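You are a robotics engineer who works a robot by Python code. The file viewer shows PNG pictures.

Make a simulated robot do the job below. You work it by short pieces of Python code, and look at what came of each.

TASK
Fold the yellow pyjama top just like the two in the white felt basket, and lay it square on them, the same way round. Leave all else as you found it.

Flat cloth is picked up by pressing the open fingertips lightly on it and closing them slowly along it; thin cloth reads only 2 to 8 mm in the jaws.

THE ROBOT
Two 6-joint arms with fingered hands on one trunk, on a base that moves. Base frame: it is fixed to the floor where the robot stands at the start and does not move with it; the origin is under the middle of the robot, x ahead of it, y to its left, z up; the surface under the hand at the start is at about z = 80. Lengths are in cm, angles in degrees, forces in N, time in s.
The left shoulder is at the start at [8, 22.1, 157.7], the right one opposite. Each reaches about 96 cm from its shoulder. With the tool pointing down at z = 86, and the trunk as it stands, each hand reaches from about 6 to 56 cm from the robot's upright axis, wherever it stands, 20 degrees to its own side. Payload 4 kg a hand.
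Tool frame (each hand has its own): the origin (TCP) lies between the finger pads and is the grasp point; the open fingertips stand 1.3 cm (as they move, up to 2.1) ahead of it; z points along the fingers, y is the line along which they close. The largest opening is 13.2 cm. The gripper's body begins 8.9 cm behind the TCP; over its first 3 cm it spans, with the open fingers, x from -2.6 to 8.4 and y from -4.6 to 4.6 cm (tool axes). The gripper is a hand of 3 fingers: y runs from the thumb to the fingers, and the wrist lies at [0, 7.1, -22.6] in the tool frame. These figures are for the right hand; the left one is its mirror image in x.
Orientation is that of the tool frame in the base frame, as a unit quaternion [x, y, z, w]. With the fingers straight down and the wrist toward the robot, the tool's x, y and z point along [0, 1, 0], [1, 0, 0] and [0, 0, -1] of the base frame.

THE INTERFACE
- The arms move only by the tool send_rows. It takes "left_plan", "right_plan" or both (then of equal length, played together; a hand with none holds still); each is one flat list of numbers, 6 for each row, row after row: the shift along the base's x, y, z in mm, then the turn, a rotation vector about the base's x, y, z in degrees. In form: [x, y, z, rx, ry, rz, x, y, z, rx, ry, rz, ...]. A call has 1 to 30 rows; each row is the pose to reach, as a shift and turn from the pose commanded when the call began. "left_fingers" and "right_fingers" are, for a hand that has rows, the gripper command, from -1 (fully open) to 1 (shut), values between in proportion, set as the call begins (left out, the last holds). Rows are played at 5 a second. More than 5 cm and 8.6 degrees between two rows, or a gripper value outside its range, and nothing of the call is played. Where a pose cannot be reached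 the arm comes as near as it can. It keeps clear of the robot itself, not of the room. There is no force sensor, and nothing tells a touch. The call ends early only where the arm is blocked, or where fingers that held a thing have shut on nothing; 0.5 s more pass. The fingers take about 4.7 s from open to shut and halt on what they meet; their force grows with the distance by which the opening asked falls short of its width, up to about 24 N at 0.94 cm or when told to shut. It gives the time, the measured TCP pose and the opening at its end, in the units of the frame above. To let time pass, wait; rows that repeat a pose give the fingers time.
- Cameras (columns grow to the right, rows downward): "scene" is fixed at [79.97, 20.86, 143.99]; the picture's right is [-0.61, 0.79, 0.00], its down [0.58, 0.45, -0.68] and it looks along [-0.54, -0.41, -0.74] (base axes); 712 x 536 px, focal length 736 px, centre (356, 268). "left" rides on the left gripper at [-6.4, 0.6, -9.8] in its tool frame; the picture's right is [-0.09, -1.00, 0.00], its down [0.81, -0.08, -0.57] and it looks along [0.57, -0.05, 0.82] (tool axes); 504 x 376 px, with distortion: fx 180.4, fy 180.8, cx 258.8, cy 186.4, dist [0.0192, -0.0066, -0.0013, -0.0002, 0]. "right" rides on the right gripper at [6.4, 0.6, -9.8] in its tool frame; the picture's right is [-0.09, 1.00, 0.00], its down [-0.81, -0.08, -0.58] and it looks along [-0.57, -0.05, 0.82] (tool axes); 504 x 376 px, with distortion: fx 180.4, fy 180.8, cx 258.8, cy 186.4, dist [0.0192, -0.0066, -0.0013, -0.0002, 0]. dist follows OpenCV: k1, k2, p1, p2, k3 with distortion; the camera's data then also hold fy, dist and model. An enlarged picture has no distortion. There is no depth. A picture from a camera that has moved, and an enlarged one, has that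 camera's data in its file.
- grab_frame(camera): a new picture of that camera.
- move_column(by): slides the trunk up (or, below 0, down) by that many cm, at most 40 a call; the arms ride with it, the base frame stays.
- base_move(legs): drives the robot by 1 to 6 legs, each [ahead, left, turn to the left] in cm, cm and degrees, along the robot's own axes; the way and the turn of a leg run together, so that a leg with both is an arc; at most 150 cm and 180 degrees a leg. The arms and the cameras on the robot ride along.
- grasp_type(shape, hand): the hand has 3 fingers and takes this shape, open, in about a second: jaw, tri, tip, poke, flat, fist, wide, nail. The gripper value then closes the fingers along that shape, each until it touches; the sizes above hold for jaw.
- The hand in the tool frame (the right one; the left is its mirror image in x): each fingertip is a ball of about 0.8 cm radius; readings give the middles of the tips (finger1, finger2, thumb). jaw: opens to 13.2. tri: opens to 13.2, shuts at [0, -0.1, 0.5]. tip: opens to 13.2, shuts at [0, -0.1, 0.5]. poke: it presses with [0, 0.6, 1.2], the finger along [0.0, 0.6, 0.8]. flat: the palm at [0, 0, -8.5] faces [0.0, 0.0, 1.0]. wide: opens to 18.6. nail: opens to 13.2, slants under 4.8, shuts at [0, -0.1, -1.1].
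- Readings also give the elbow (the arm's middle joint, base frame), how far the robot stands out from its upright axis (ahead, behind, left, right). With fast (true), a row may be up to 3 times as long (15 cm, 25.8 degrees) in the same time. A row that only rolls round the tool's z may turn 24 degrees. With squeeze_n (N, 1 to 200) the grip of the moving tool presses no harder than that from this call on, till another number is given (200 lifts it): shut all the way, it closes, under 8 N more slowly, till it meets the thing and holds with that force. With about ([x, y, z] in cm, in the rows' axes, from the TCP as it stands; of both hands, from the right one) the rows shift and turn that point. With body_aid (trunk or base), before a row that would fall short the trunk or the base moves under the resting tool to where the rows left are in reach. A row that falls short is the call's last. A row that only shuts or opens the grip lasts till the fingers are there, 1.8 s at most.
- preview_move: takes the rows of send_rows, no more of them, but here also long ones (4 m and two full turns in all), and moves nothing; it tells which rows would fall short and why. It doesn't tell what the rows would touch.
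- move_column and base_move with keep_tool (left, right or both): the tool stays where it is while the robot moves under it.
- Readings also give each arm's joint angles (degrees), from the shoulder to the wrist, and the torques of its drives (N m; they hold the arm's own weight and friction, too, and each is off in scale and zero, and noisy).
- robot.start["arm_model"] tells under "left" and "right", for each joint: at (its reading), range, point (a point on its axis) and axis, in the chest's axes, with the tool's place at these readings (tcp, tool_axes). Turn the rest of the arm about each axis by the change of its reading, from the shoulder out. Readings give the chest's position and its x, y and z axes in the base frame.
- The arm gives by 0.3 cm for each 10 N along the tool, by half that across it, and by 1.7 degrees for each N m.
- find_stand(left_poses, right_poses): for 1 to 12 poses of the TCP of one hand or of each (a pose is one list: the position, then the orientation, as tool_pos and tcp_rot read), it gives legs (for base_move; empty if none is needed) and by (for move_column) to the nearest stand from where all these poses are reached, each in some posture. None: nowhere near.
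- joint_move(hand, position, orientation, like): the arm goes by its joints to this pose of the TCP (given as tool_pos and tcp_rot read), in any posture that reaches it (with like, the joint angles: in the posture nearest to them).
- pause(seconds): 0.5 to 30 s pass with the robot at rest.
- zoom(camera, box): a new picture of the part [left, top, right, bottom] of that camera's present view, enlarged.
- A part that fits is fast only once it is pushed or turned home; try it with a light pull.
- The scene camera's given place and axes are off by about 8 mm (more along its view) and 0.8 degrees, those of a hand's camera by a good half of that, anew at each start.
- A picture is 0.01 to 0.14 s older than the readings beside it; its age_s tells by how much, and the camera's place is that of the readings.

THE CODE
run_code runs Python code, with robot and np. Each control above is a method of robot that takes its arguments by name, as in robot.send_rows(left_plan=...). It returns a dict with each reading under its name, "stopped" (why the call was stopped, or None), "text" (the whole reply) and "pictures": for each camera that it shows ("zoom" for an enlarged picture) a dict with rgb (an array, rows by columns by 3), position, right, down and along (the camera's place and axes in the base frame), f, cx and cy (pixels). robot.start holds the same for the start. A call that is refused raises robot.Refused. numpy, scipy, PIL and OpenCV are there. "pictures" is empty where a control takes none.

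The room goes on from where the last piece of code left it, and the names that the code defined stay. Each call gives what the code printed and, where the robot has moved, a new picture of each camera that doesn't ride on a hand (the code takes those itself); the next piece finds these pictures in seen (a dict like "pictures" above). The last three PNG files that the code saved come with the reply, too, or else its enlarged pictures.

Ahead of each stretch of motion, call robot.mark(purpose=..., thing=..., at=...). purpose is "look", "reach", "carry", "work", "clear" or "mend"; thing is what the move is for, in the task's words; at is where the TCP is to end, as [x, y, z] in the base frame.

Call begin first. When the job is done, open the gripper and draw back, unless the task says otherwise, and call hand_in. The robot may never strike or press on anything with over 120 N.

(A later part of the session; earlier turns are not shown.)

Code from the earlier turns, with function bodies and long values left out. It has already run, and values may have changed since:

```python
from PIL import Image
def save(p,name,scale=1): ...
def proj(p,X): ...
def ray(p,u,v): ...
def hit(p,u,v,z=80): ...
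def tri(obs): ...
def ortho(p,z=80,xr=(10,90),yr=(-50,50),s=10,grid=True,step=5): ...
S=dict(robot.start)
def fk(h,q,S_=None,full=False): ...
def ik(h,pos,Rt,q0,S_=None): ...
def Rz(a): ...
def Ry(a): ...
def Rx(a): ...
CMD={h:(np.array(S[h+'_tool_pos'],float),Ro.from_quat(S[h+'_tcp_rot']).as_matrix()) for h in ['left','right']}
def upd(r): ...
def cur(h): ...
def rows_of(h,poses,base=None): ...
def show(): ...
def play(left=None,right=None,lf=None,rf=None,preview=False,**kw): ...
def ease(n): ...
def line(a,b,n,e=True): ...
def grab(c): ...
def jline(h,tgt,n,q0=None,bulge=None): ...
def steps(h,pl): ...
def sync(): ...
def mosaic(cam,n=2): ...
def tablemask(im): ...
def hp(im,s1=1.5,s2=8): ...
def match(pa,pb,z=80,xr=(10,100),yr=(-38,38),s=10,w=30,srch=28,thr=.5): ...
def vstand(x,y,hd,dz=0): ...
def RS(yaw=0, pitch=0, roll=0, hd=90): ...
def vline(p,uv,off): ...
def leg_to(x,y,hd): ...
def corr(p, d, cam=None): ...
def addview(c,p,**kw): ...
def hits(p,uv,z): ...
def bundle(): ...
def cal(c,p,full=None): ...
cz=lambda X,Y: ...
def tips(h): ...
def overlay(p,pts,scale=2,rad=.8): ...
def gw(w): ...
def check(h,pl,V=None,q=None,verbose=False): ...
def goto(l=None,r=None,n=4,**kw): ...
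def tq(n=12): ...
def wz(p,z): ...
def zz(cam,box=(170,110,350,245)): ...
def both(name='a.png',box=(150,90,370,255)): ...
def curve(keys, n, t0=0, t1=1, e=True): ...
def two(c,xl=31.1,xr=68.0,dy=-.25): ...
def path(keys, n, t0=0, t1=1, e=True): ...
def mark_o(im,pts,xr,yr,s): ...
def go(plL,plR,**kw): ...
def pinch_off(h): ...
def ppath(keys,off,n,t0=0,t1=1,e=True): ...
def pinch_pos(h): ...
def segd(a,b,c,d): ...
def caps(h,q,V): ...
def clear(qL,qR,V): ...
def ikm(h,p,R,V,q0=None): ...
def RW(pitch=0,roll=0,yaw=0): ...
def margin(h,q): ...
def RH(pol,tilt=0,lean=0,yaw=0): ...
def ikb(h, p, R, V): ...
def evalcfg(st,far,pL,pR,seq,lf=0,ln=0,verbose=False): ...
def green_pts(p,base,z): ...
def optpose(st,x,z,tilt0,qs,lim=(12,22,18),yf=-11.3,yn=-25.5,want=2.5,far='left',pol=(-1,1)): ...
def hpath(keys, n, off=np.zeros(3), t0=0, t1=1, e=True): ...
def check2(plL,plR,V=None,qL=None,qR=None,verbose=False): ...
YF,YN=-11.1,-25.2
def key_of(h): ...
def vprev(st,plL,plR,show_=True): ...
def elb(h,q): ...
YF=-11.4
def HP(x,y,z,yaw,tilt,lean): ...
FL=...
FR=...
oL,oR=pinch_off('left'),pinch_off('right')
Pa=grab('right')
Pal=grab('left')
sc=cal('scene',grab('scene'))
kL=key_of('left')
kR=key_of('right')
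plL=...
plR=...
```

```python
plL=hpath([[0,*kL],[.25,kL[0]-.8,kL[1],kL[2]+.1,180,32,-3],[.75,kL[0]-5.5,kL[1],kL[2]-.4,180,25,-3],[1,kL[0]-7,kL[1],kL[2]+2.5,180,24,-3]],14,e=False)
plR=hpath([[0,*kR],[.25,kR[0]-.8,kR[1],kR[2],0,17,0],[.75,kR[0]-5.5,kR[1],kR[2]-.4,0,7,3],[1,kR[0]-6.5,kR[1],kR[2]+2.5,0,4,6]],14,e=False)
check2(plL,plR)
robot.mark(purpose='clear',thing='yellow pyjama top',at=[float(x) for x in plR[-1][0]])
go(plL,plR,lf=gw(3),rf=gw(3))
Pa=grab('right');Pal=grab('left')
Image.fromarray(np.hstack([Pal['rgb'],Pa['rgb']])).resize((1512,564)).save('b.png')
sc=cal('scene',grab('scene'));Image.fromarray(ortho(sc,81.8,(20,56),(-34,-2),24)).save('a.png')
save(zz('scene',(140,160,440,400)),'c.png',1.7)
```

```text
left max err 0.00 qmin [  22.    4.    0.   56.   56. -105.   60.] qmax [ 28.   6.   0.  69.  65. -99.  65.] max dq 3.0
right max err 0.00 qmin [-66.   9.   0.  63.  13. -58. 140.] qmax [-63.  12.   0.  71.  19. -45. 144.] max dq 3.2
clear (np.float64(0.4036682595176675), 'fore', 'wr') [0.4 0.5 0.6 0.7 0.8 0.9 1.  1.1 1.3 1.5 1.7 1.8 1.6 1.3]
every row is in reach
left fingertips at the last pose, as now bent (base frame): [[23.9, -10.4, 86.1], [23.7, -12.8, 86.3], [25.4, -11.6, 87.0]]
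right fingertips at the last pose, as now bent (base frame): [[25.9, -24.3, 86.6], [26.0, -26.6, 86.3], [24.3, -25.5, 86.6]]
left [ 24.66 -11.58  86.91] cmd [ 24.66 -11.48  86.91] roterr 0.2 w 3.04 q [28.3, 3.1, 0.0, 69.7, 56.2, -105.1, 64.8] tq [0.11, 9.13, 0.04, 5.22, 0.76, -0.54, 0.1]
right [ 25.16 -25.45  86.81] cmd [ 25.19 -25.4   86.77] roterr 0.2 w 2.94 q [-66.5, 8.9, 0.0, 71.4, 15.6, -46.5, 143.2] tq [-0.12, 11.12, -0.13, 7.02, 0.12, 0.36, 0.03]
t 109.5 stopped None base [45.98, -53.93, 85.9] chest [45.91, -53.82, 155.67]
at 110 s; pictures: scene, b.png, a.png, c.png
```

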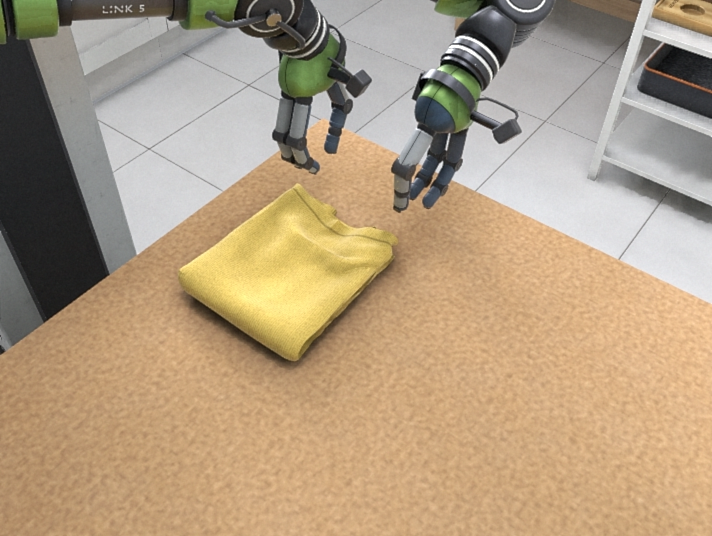

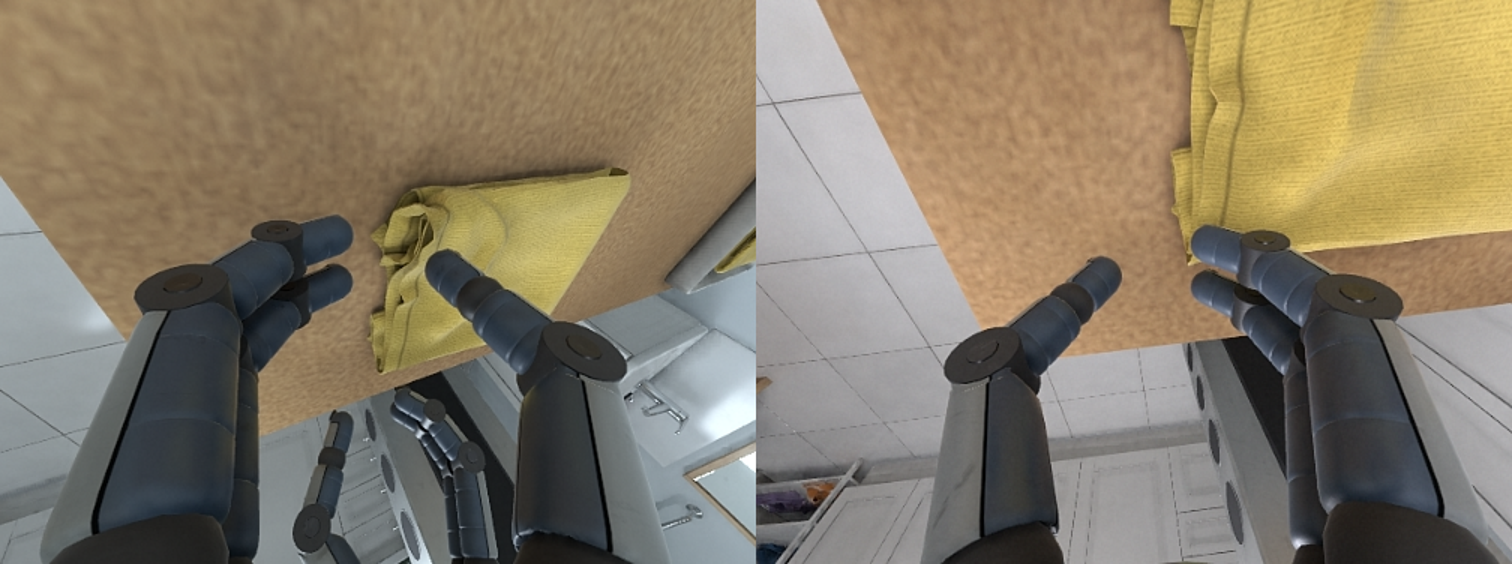

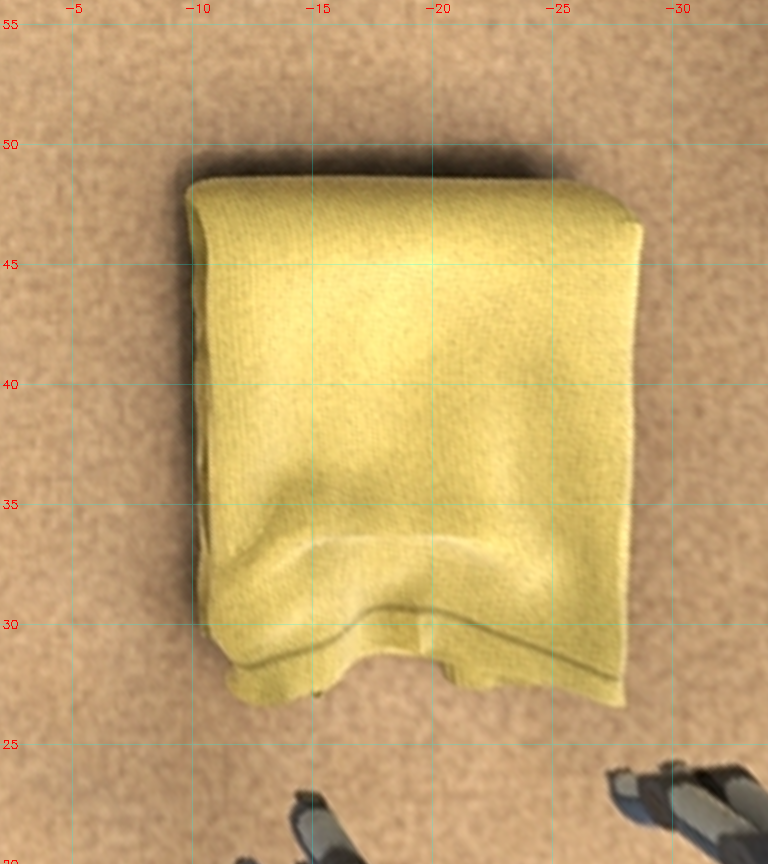

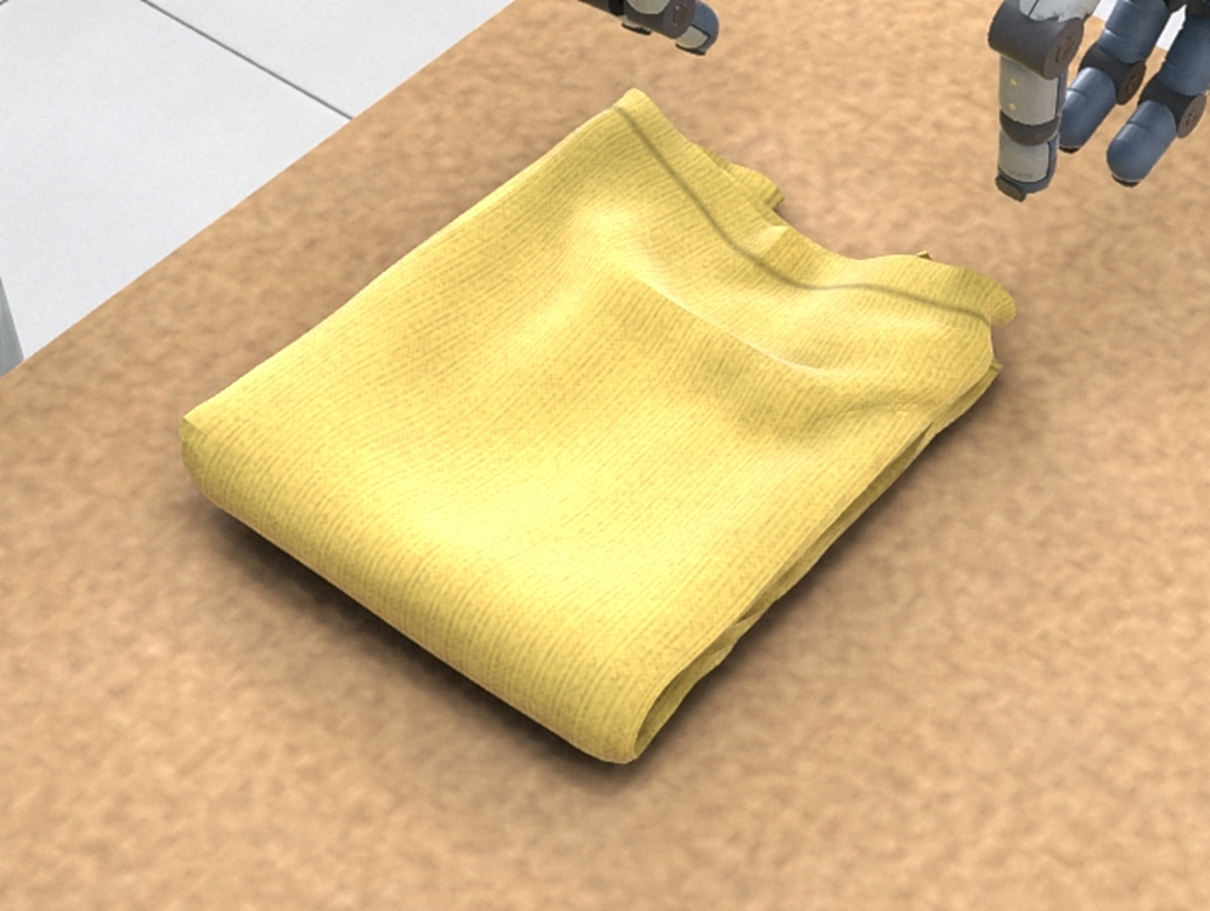

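```python
save(zz('left',(200,80,440,260)),'a.png',2)
kL=key_of('left');kR=key_of('right');kL[3]%=360
XL,XR=31.2,46.9
# world yaw 90: tilt>0 leans the wrist to -x; lean>0 is pitch forward
rL=hpath([[0,*kL],[.45,27.5,-11,88,138,16,7],[.85,30.9,-11.4,86.6,96,7,4],[1,XL,-11.5,85.3,90,6,3]],20)
rR=hpath([[0,*kR],[.45,39,-20,89,40,0,13],[.85,46.6,-12.3,87,84,-6,7],[1,XR,-11.5,85.3,90,-6,4]],20)
print(steps('left',rL),steps('right',rR))
dn=lambda x,t:HP(x,-11.5,81.3,90,t,-3)
QL,QR=check2(rL+[dn(XL,6)],rR+[dn(XR,-6)]);print(QL[-2:],QR[-2:])
cs=(*S['robot x, y, heading'],S['chest position'][2]-157.65)
vprev(cs,rL+[dn(XL,6)],rR+[dn(XR,-6)])
DK=[[0,104.5,102.5,42],[.2,103.5,99,40],[.55,98.5,93,36],[1,92,87.5,33]]
c=curve(DK,8)
pL=[HP(x,-10.4,z,0,t,-7) for x,z,t in [DK[0][1:]]+list(c)];pR=[HP(x,-26.1,z,0,t,7) for x,z,t in [DK[0][1:]]+list(c)]
for st in [(68,-52,40,-2),(66,-50,30,-2),(62,-52,30,-2),(70,-54,50,-2),(64,-50,20,-2),(60,-48,25,-2)]:
    print(st);QL,QR=check2(pL,pR,vstand(*st),np.array([0,0,0,90,0,-90,0.]),np.array([-30,0,0,90,0,-90,30.]))
```

```text
(np.float64(0.6687522289404227), np.float64(7.8758456715586265)) (np.float64(2.072976609852855), np.float64(7.811462319489847))
left max err 0.37 qmin [  -3.   -0.    0.   56.    9. -115.    4.] qmax [  28.   12.    0.   81.   56. -105.   63.] max dq 18.5
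right max err 0.00 qmin [ -65.   -2.    0.   28.   18. -106.   16.] qmax [-27.  29.   0.  88.  33. -48. 138.] max dq 31.1
clear (np.float64(0.6945550003959173), 'cam', 'cam') [2.1 3.2 3.9 4.1 4.3 4.5 4.7 4.9 5.  5.1 5.  4.4 3.2 2.2 1.6 1.3 1.  0.8 0.8 0.7 0.7]
[[  -2.53    4.39    0.     74.08    9.44 -114.8     5.55]
 [  -2.27   12.09    0.     55.54    9.06 -110.13    3.6 ]] [[ -28.57   15.84    0.     59.11   19.68 -105.86   22.88]
 [ -27.31   29.38    0.     28.05   20.18  -96.37   16.16]]
(45.98, -53.93, 85.9, -1.9800000000000182) left hand would fall short: row 15, 16, 17 (row 15: joint 5 at its end (1 is at the shoulder); short by 0.4 cm and 5.0 degrees
(68, -52, 40, -2)
left max err 0.00 qmin [  -7.   -5.    0.   88.   -1. -106.  -45.] qmax [  1.   5.   0. 100.   6. -92. -36.] max dq 2.4
right max err 0.00 qmin [ -54.   -5.    0.   87.   -1. -101.   75.] qmax [-40.  -4.   0. 110.   7. -77.  89.] max dq 3.9
clear (np.float64(1.0830468238235458), 'cam', 'cam') [1.1 1.1 1.1 1.1 1.1 1.1 1.1 1.1 1.1]
(66, -50, 30, -2)
left max err 0.00 qmin [   0.  -10.    0.   93.   -0. -107.  -43.] qmax [  9.   0.   0. 106.   6. -92. -33.] max dq 2.4
right max err 0.00 qmin [ -57.   -2.    0.   85.   -0. -100.   69.] qmax [-44.  -0.   0. 106.   8. -78.  82.] max dq 3.7
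clear (np.float64(1.0830547910222403), 'cam', 'cam') [1.1 1.1 1.1 1.1 1.1 1.1 1.1 1.1 1.1]
(62, -52, 30, -2)
left max err 0.00 qmin [  -0.   -4.    0.   87.   -0. -106.  -41.] qmax [  7.   7.   0.  98.   6. -92. -33.] max dq 2.4
right max err 0.00 qmin [-52.   2.   0.  80.   0. -99.  64.] qmax [-39.   5.   0. 100.   8. -78.  76.] max dq 3.5
clear (np.float64(1.083054791022267), 'cam', 'cam') [1.1 1.1 1.1 1.1 1.1 1.1 1.1 1.1 1.1]
(70, -54, 50, -2)
left max err 0.00 qmin [ -15.    1.    0.   82.   -1. -105.  -47.] qmax [ -7.  11.   0.  93.   6. -92. -39.] max dq 2.4
right max err 0.00 qmin [ -51.   -8.    0.   89.   -1. -101.   81.] qmax [-35.  -5.   0. 113.   6. -77.  96.] max dq 4.1
clear (np.float64(1.0830381411988457), 'cam', 'cam') [1.1 1.1 1.1 1.1 1.1 1.1 1.1 1.1 1.1]
(64, -50, 20, -2)
left max err 0.00 qmin [  11.  -13.    0.   96.   -1. -107.  -45.] qmax [ 21.  -3.   0. 109.   6. -92. -34.] max dq 2.5
right max err 0.00 qmin [-61.   4.   0.  78.   0. -99.  64.] qmax [-48.   7.   0.  98.   8. -78.  75.] max dq 3.4
clear (np.float64(1.0830610818384008), 'cam', 'cam') [1.1 1.1 1.1 1.1 1.1 1.1 1.1 1.1 1.1]
(60, -48, 25, -2)
left max err 0.00 qmin [  -0.   -7.    0.   91.    1. -106.  -36.] qmax [  6.   4.   0. 101.   6. -92. -28.] max dq 2.4
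right max err 0.00 qmin [ -51.   -1.    0.   84.    1. -100.   59.] qmax [-38.   3.   0. 102.   8. -80.  70.] max dq 3.3
clear (np.float64(1.0830581993610942), 'cam', 'cam') [1.1 1.1 1.1 1.1 1.1 1.1 1.1 1.1 1.1]
at 110 s; pictures: scene, a.png
```

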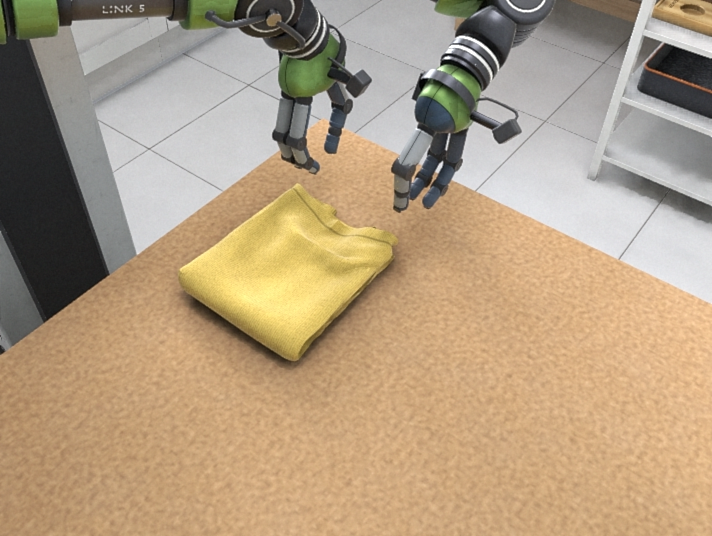

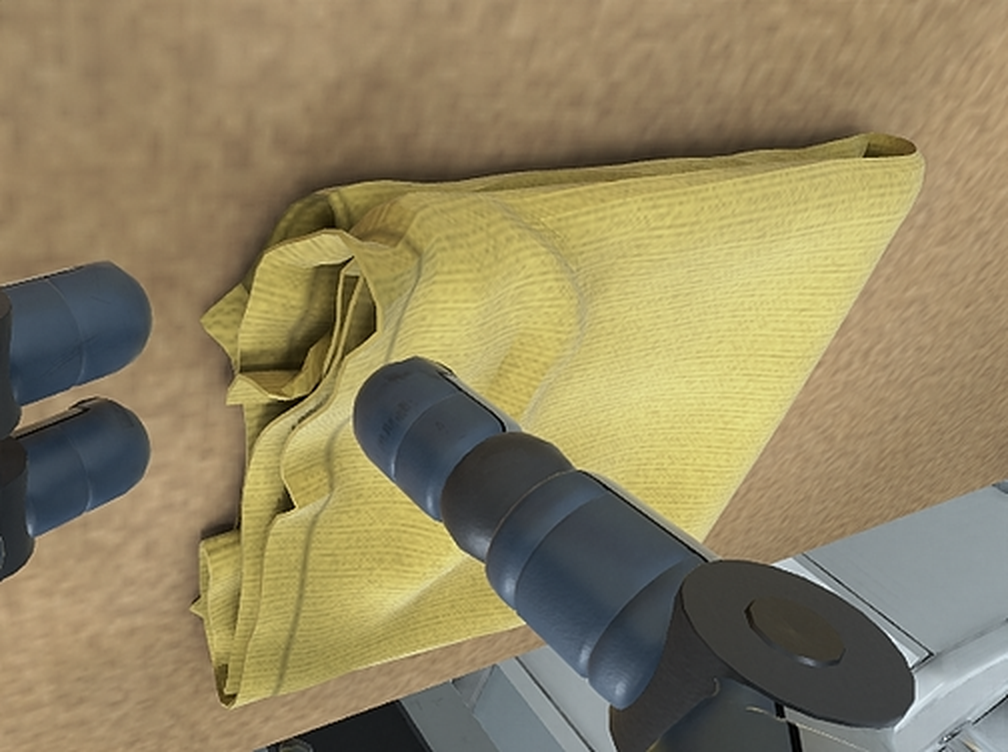

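```python
rL=hpath([[0,*kL],[.45,27.5,-11,88,138,16,9],[.85,30.9,-11.2,87,96,7,9],[1,XL,-11.3,86.2,90,6,7]],20)
rR=hpath([[0,*kR],[.45,39,-20,89,40,0,13],[.85,46.6,-12.1,87.3,84,-6,8],[1,XR,-11.3,86.2,90,-6,6]],20)
QL,QR=check2(rL,rR)
robot.mark(purpose='reach',thing='yellow pyjama top',at=[XR,-11.5,81.5])
go(rL,rR,lf=gw(4.6),rf=gw(4.6))
Pb=grab('right');Pbl=grab('left')
T=tips('left')+tips('right');print(np.array(T))
xr,yr=(22,54),(-30,-4)
o1=mark_o(ortho(cal('right',Pb),81.5,xr,yr,24),T,xr,yr,24);o2=mark_o(ortho(cal('left',Pbl),81.5,xr,yr,24),T,xr,yr,24)
Image.fromarray(np.hstack([o2,o1])).save('a.png');Image.fromarray(np.hstack([Pbl['rgb'],Pb['rgb']])).resize((1512,564)).save('b.png')
```

```text
left max err 0.00 qmin [  -3.   -2.    0.   70.    9. -113.    6.] qmax [  28.    3.    0.   84.   56. -105.   63.] max dq 4.6
right max err 0.00 qmin [ -65.   -2.    0.   64.   18. -107.   24.] qmax [-29.  14.   0.  88.  33. -48. 138.] max dq 9.5
clear (np.float64(0.7076929743757043), 'cam', 'cam') [2.1 3.2 3.8 4.  4.2 4.4 4.6 4.7 4.9 4.9 4.9 4.1 2.9 2.  1.5 1.2 1.  0.8 0.7 0.7]
every row is in reach
left fingertips at the last pose, as now bent (base frame): [[32.4, -9.0, 86.1], [30.0, -9.0, 85.9], [31.3, -13.7, 85.5]]
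right fingertips at the last pose, as now bent (base frame): [[45.7, -9.1, 86.1], [48.0, -9.0, 85.8], [46.8, -13.7, 85.6]]
left [ 31.24 -11.38  86.23] cmd [ 31.2 -11.3  86.2] roterr 0.2 w 4.58 q [-2.7, 0.7, 0.0, 80.9, 9.2, -113.7, 6.1] tq [-0.14, 9.58, 0.08, 5.24, 0.01, -0.47, -0.01]
right [ 46.95 -11.43  86.2 ] cmd [ 46.9 -11.3  86.2] roterr 0.1 w 4.51 q [-29.3, 13.1, 0.0, 65.2, 19.3, -106.8, 24.4] tq [0.03, 12.62, 0.27, 5.75, 0.29, -0.28, -0.07]
t 114.0 stopped None base [45.98, -53.93, 85.9] chest [46.03, -53.75, 155.67]
[[ 32.46  -8.23  86.22]
 [ 30.12  -8.28  86.03]
 [ 31.34 -14.56  85.41]
 [ 45.76  -8.28  86.15]
 [ 48.07  -8.38  85.79]
 [ 46.85 -14.5   85.37]]
at 114 s; pictures: scene, a.png, b.png
```

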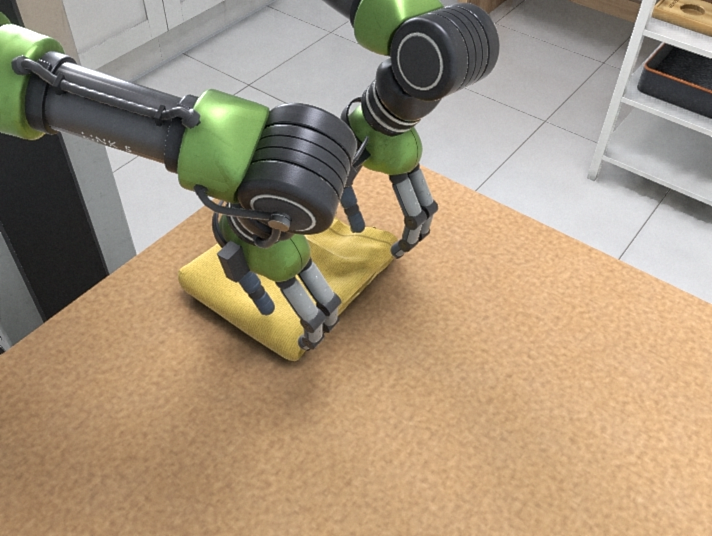

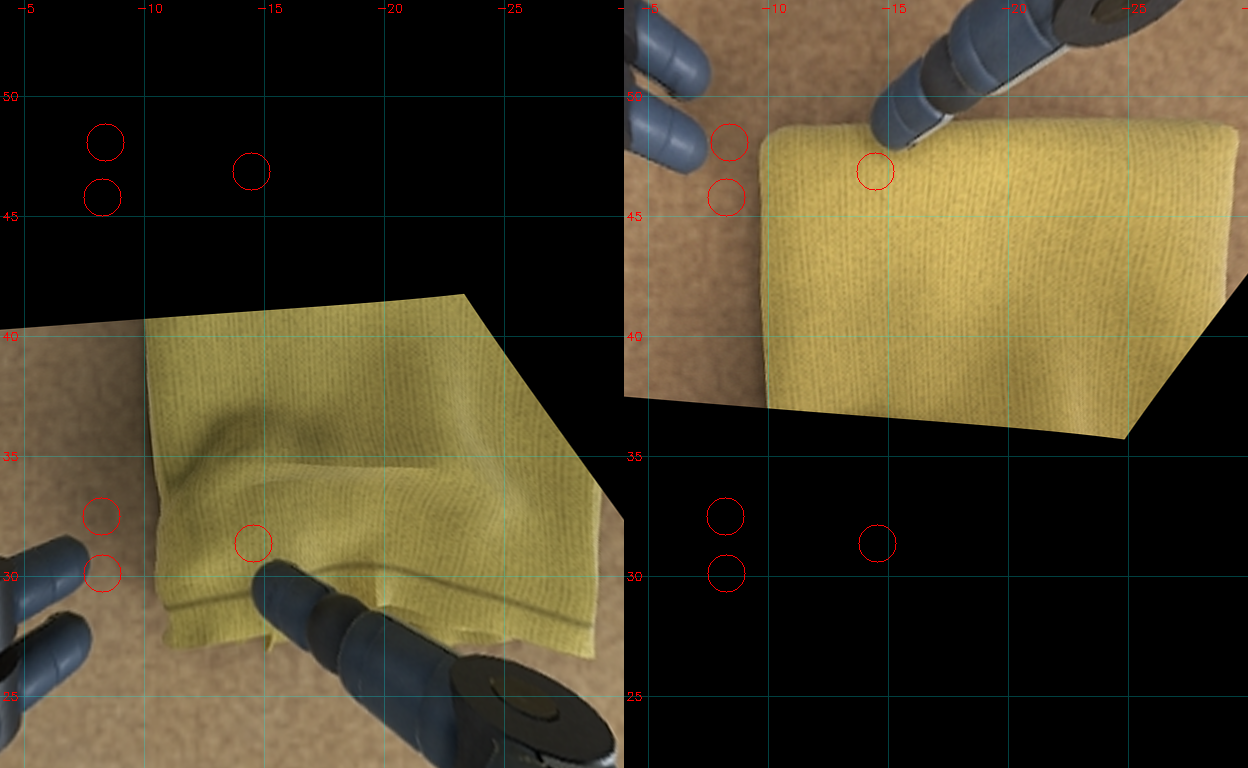

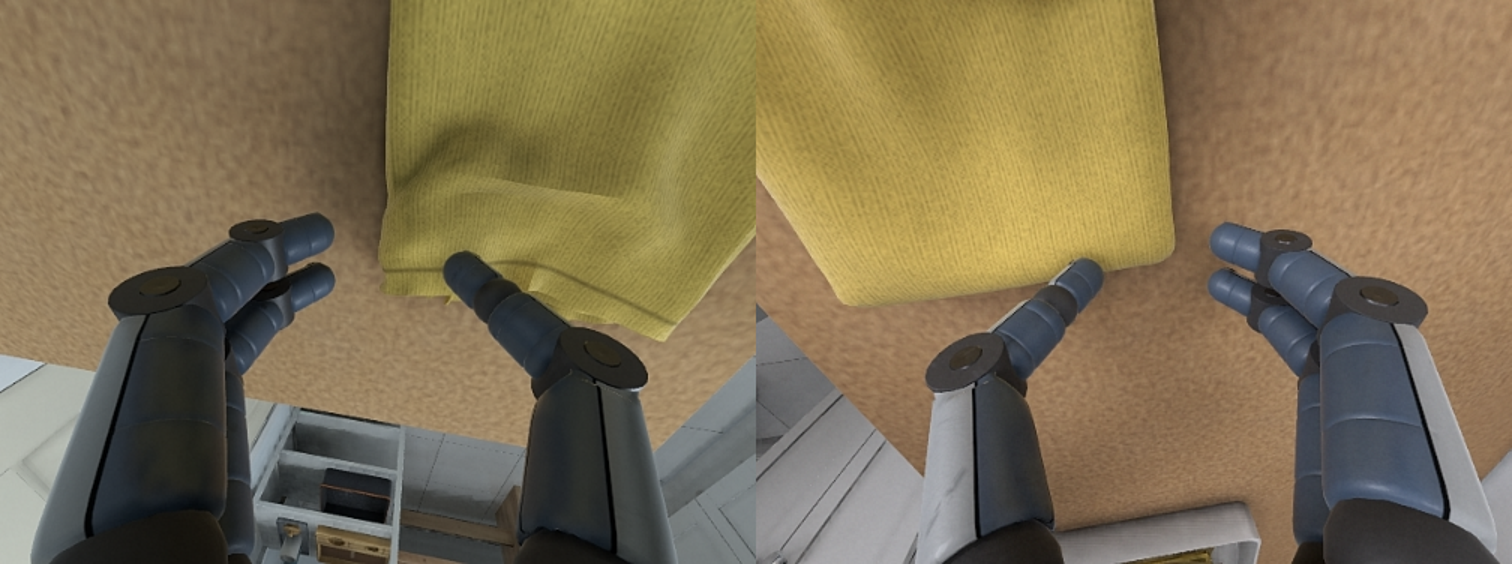

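```python
XL,XR=31.1,46.4
def kp(h,keys,n,**k):
    k0=key_of(h)
    if abs(k0[3]-keys[0][4])>180:k0[3]+=360*np.sign(keys[0][4]-k0[3])
    return hpath([[0,*k0]]+keys,n,**k)
dL=kp('left',[[.6,XL,-11.7,83.2,90,7,2],[1,XL,-11.9,81.5,90,7,-3]],7);dR=kp('right',[[.6,XR,-11.3,83.2,90,-7,1],[1,XR,-11.4,81.5,90,-7,-3]],7)
check2(dL,dR);go(dL,dR)
print(S['left_fingertips'],S['right_fingertips']);print(np.array(tips('left')+tips('right')))
both('a.png',(100,40,400,265))
```

```text
left max err 0.00 qmin [  -2.    2.    0.   57.    9. -113.    3.] qmax [  -2.   11.    0.   78.   10. -111.    5.] max dq 4.1
right max err 0.00 qmin [ -29.   15.    0.   29.   20. -106.   16.] qmax [-27.  29.   0.  61.  21. -97.  23.] max dq 6.5
clear (np.float64(0.6980009707330144), 'cam', 'cam') [0.7 0.7 0.7 0.7 0.7 0.7 0.7]
every row is in reach
left fingertips at the last pose, as now bent (base frame): [[32.4, -8.9, 81.0], [30.0, -8.9, 80.7], [31.1, -15.2, 81.3]]
right fingertips at the last pose, as now bent (base frame): [[45.1, -8.4, 81.0], [47.5, -8.4, 80.6], [46.3, -14.7, 81.2]]
left [ 31.14 -11.94  81.8 ] cmd [ 31.1 -11.9  81.5] roterr 0.4 w 4.58 q [-1.4, 10.1, 0.0, 59.2, 9.7, -111.9, 2.7] tq [-0.48, 8.96, 0.04, 2.74, -0.13, -0.05, 0.16]
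right [ 46.39 -11.41  81.87] cmd [ 46.4 -11.4  81.5] roterr 0.6 w 4.58 q [-27.6, 27.9, 0.0, 31.9, 21.3, -98.7, 16.9] tq [0.31, 11.28, 0.14, 2.9, -0.18, 0.65, 0.07]
t 116.0 stopped None base [45.98, -53.93, 85.9] chest [46.05, -53.83, 155.7]
[[-1.21, 3.11, 0.52], [1.14, 3.06, 0.46], [-0.02, -3.26, 0.43]] [[1.17, 3.12, 0.51], [-1.16, 3.0, 0.61], [-0.02, -3.22, 0.42]]
[[ 32.42  -8.86  81.26]
 [ 30.08  -8.91  81.03]
 [ 31.2  -15.22  81.56]
 [ 45.15  -8.32  81.31]
 [ 47.46  -8.46  80.94]
 [ 46.37 -14.65  81.65]]
at 116 s; pictures: scene, a.png
```

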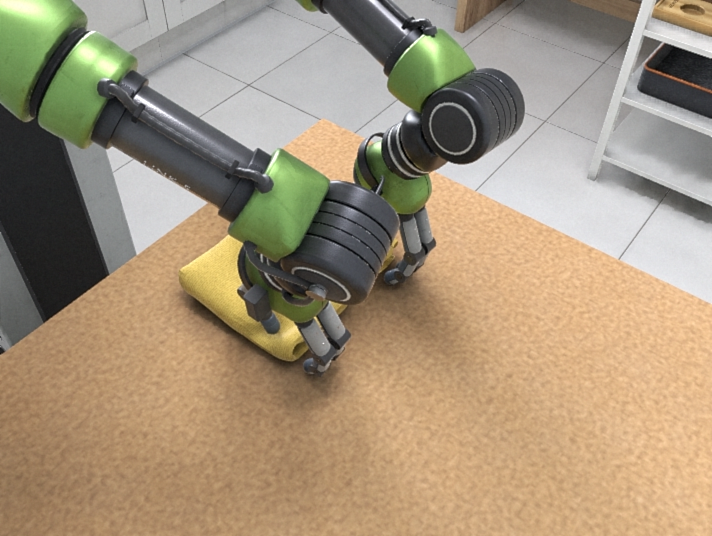

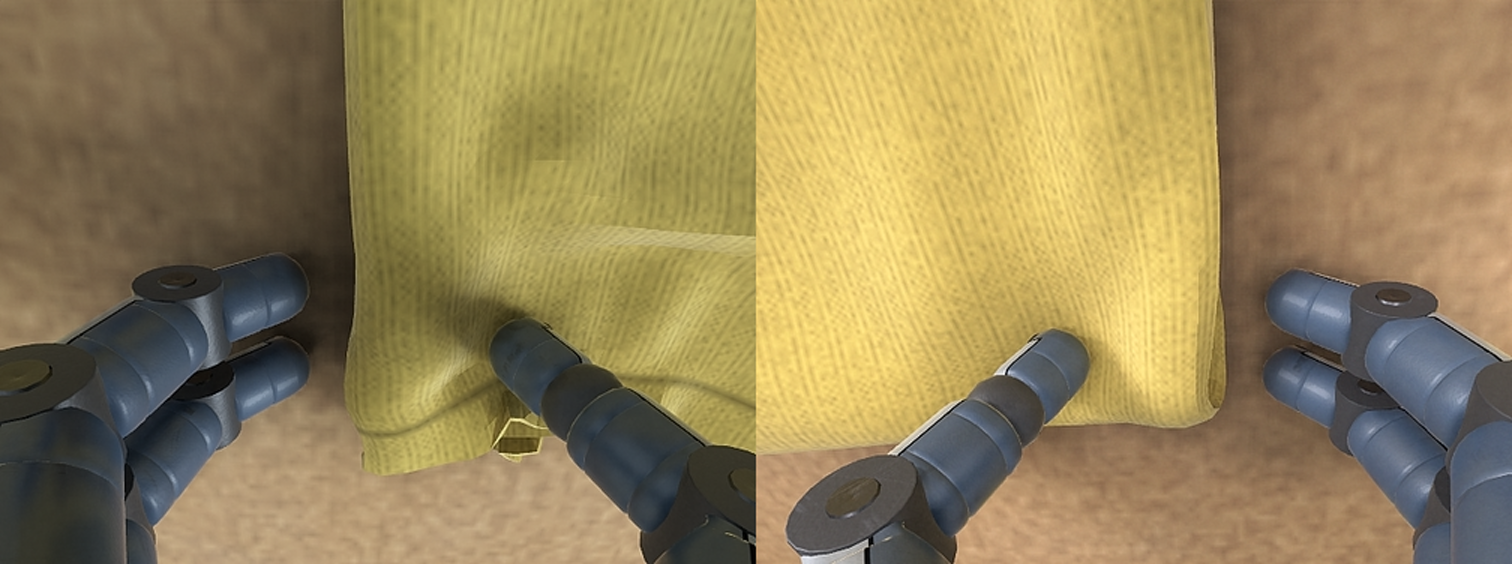

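```python
robot.mark(purpose='work',thing='yellow pyjama top',at=[XR,-13,81.5])
r=goto(HP(XL,-13.2,81.45,90,7,-3),HP(XR,-12.7,81.45,90,-7,-3),5,lf=gw(2.6),rf=gw(2.6),squeeze_n=12);show()
print(S['left_fingertips'],S['right_fingertips']);print(np.array(tips('left')+tips('right')))
both('a.png')
r=goto(HP(XL,-13.6,81.4,90,7,-2),HP(XR,-13.1,81.4,90,-7,-2),5,lf=1,rf=1,squeeze_n=12);show()
print(S['left_fingertips'],S['right_fingertips']);print(np.array(tips('left')+tips('right')))
both('b.png')
```

```text
left [ 31.17 -13.26  81.61] cmd [ 31.1  -13.2   81.45] roterr 0.3 w 2.27 q [-1.7, 7.9, 0.0, 61.9, 9.8, -112.3, 3.0] tq [0.21, 9.04, 0.09, 4.17, 0.03, 0.07, 0.04]
right [ 46.38 -12.75  81.68] cmd [ 46.4  -12.7   81.45] roterr 0.4 w 2.4 q [-28.3, 24.0, 0.0, 38.4, 21.8, -100.6, 18.5] tq [-0.35, 12.28, 0.06, 4.1, 0.01, 0.25, 0.04]
t 117.5 stopped None base [45.97, -53.93, 85.9] chest [46.03, -53.81, 155.67]
[[-1.21, 1.38, 0.26], [1.28, 1.4, 0.3], [0.04, -1.46, 0.09]] [[1.21, 1.38, 0.34], [-1.2, 1.37, 0.27], [0.0, -1.49, 0.11]]
[[ 32.41 -11.89  81.43]
 [ 29.95 -11.88  81.07]
 [ 31.13 -14.72  81.6 ]
 [ 45.13 -11.39  81.41]
 [ 47.53 -11.4   81.19]
 [ 46.37 -14.24  81.66]]
left [ 31.14 -13.56  81.62] cmd [ 31.1 -13.6  81.4] roterr 0.3 w 1.57 q [-1.7, 6.5, 0.0, 63.9, 9.8, -111.9, 3.0] tq [0.22, 6.38, 0.13, 2.73, -0.38, -0.44, 0.2]
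right [ 46.36 -13.01  81.74] cmd [ 46.4 -13.1  81.4] roterr 0.3 w 1.5 q [-28.6, 22.0, 0.0, 41.9, 21.8, -101.0, 18.9] tq [-0.22, 9.54, -0.31, 3.01, -0.05, -0.21, 0.08]
t 119.6 stopped None base [45.98, -53.92, 85.9] chest [46.06, -53.8, 155.67]
[[-1.14, 1.12, 0.3], [1.19, 1.04, 0.34], [0.08, -1.08, 0.09]] [[1.19, 1.07, 0.3], [-1.16, 1.06, 0.4], [-0.02, -1.14, 0.09]]
[[ 32.31 -12.45  81.42]
 [ 30.01 -12.53  81.09]
 [ 31.07 -14.64  81.56]
 [ 45.14 -11.95  81.55]
 [ 47.46 -11.97  81.16]
 [ 46.37 -14.15  81.69]]
at 120 s; pictures: scene, a.png, b.png
```

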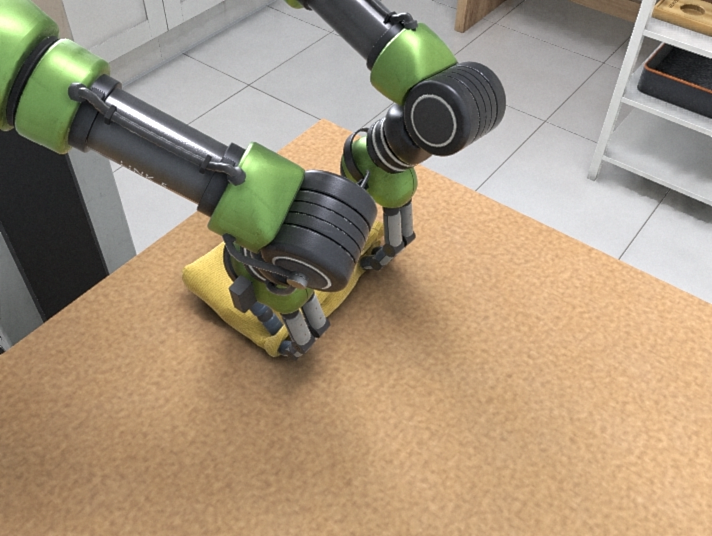

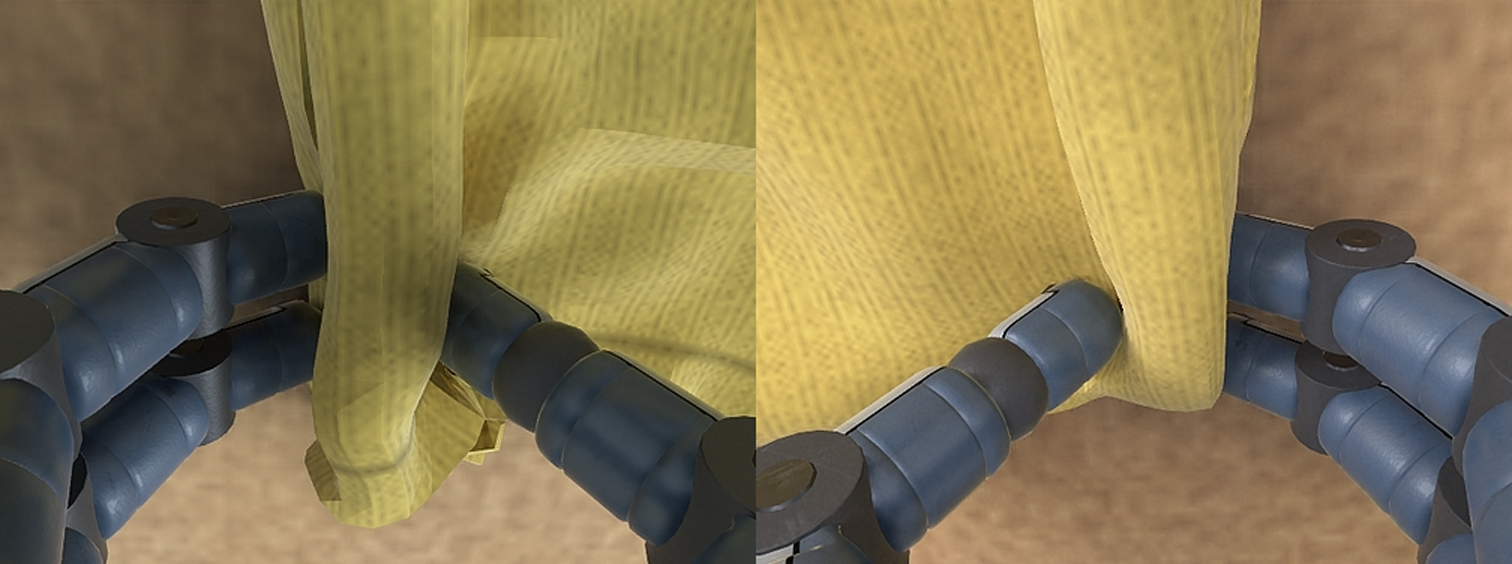

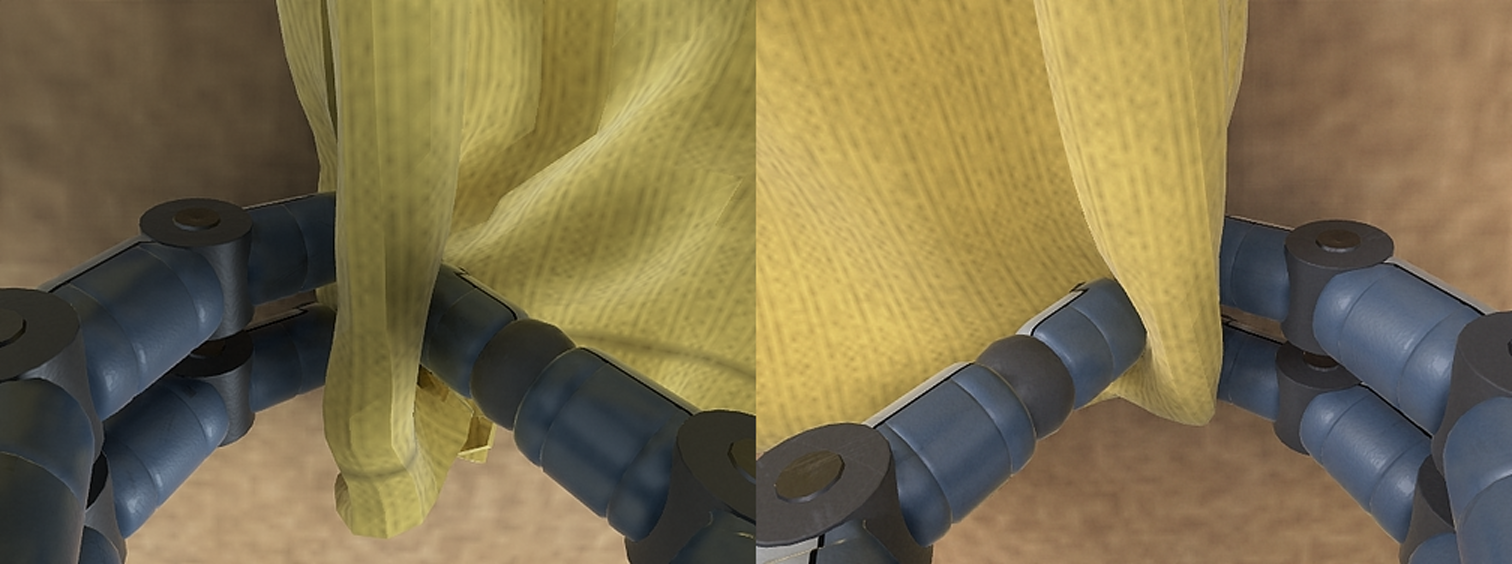

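```python
UL=[[0,XL,-13.6,81.4,90,7,-2],[.2,XL,-13.9,84.5,90,7,7],[.55,XL,-16,92,90,7,26],[1,XL,-18,102.5,90,7,42]]
UR=[[0,XR,-13.1,81.4,90,-7,-2],[.2,XR,-13.5,84.5,90,-7,7],[.55,XR,-15.7,92,90,-7,26],[1,XR,-17.8,102.5,90,-7,42]]
check2(hpath(UL,20),hpath(UR,20))
robot.mark(purpose='carry',thing='yellow pyjama top',at=[92,-26,87.5])
go(hpath(UL,11,t1=.55),hpath(UR,11,t1=.55),squeeze_n=14,lf=1,rf=1)
print(S['left_fingertips'],S['right_fingertips'])
both('b.png',(100,40,400,265));save(zz('scene',(160,150,460,375)),'c.png',1.7)
```

```text
left max err 0.00 qmin [  -9.  -33.    0.   65.    6. -111.    3.] qmax [ -2.   6.   0. 132.  10. -96.  14.] max dq 5.3
right max err 0.00 qmin [ -48.  -15.    0.   44.    4. -103.   19.] qmax [-29.  21.   0. 120.  21. -98.  45.] max dq 6.1
clear (np.float64(0.14729811885047983), 'cam', 'cam') [0.7 0.7 0.7 0.7 0.7 0.7 0.7 0.6 0.6 0.5 0.5 0.4 0.4 0.4 0.3 0.3 0.2 0.2 0.2 0.1]
every row is in reach
left fingertips at the last pose, as now bent (base frame): [[32.3, -15.0, 92.4], [29.9, -15.0, 92.1], [31.2, -17.0, 91.4]]
right fingertips at the last pose, as now bent (base frame): [[45.2, -14.7, 92.4], [47.6, -14.6, 92.0], [46.3, -16.7, 91.5]]
left [ 31.16 -16.07  92.07] cmd [ 31.1 -16.   92. ] roterr 0.2 w 1.12 q [-4.8, -19.6, 0.0, 109.7, 8.8, -102.8, 8.6] tq [-0.33, 2.13, 0.13, 6.29, -0.04, -0.03, 0.02]
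right [ 46.42 -15.86  92.05] cmd [ 46.4 -15.7  92. ] roterr 0.2 w 0.99 q [-38.3, -6.0, 0.0, 97.9, 13.9, -99.5, 35.1] tq [-0.24, 6.16, -0.08, 7.12, 0.09, 0.12, 0.08]
t 122.8 stopped None base [45.98, -53.92, 85.9] chest [46.05, -53.93, 155.67]
[[-1.19, 0.93, 0.39], [1.17, 1.14, 0.32], [0.01, -1.22, 0.2]] [[1.16, 0.93, 0.33], [-1.2, 0.94, 0.42], [-0.05, -0.94, 0.07]]
at 124 s; pictures: scene, b.png, c.png
```

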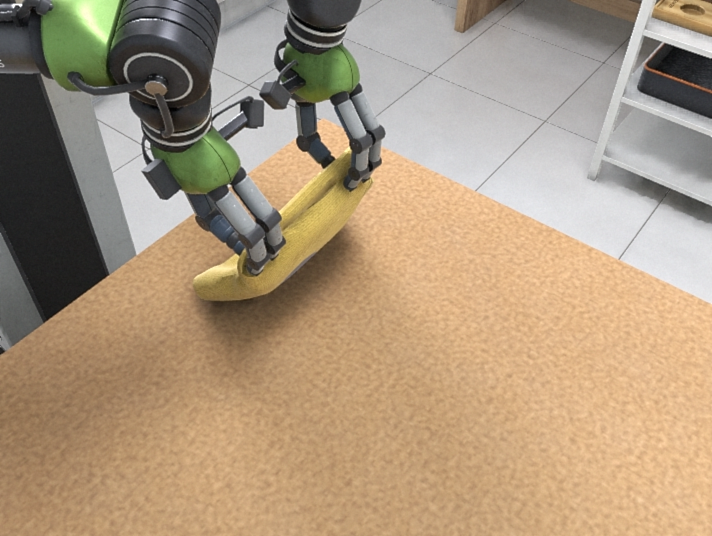

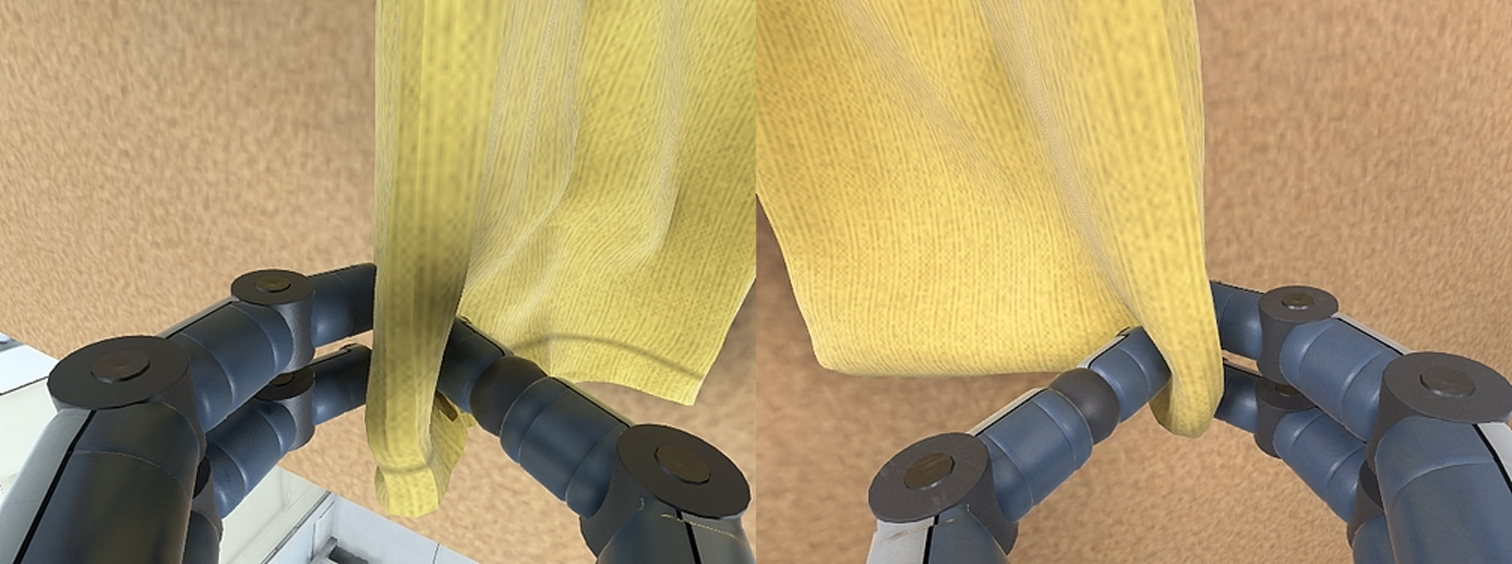

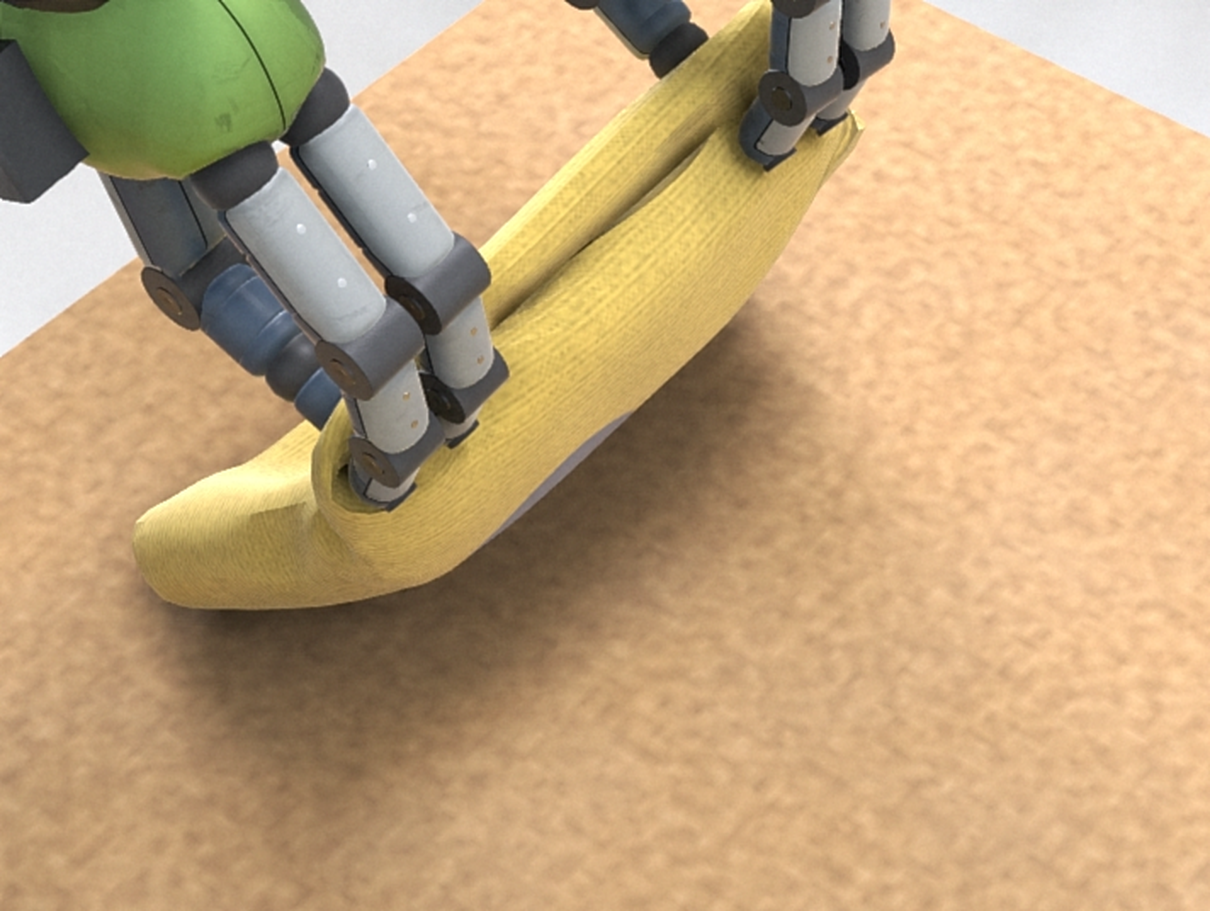

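```python
def gpath(keys,n,t0=0,t1=1,e=True,half=7.65,roll=7):
    # keys: t, mid x, y, z, world yaw of the hands, pitch ; both hands as one bar
    L=[];Rr=[]
    for x,y,z,hd,p in curve(keys,n,t0,t1,e):
        lat=Rz(hd)@np.array([0,half,0]);m=np.array([x,y,z])
        L.append((m+lat,RS(0,p,-roll,hd)));Rr.append((m-lat,RS(0,p,roll,hd)))
    return L,Rr
m=(CMD['left'][0]+CMD['right'][0])/2
L,Rr=gpath([[0,*m,90,26],[.5,m[0],-14.5,97.5,90,42],[1,m[0],-12,102.5,90,55]],11)
print(steps('left',L));check2(L,Rr)
go(L,Rr)
Image.fromarray(np.hstack([grab('left')['rgb'],grab('right')['rgb']])).resize((1512,564)).save('b.png');save(zz('scene',(200,100,500,400)),'c.png',1.7)
```

```text
(np.float64(1.2565358997121732), np.float64(3.817134898951543))
left max err 0.00 qmin [  -8.  -30.    0.  110.    2. -102.    6.] qmax [ -5. -20.   0. 126.   7. -81.   6.] max dq 2.7
right max err 0.00 qmin [-46. -14.   0.  99.  -6. -99.  32.] qmax [-39.  -6.   0. 115.  12. -86.  37.] max dq 2.4
clear (np.float64(0.6834765463760135), 'cam', 'cam') [0.7 0.7 0.7 0.7 0.7 0.7 0.7 0.7 0.7 0.7 0.7]
every row is in reach
left fingertips at the last pose, as now bent (base frame): [[32.3, -11.3, 103.2], [29.9, -11.0, 103.1], [31.1, -12.6, 101.4]]
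right fingertips at the last pose, as now bent (base frame): [[45.1, -11.4, 103.1], [47.5, -11.1, 103.0], [46.4, -12.5, 101.8]]
left [ 31.15 -12.14 102.53] cmd [ 31.1 -12.  102.5] roterr 0.3 w 1.12 q [-8.0, -30.8, 0.0, 126.6, 2.4, -80.1, 6.4] tq [0.59, -1.23, 0.16, 6.76, 0.01, 0.46, 0.05]
right [ 46.4  -12.12 102.53] cmd [ 46.4 -12.  102.5] roterr 0.3 w 0.99 q [-46.6, -14.5, 0.0, 115.3, -5.9, -86.1, 37.1] tq [-0.26, 3.77, 0.25, 7.4, -0.22, 0.54, 0.06]
t 126.5 stopped None base [45.98, -53.93, 85.9] chest [46.05, -53.96, 155.67]
at 127 s; pictures: scene, b.png, c.png
```

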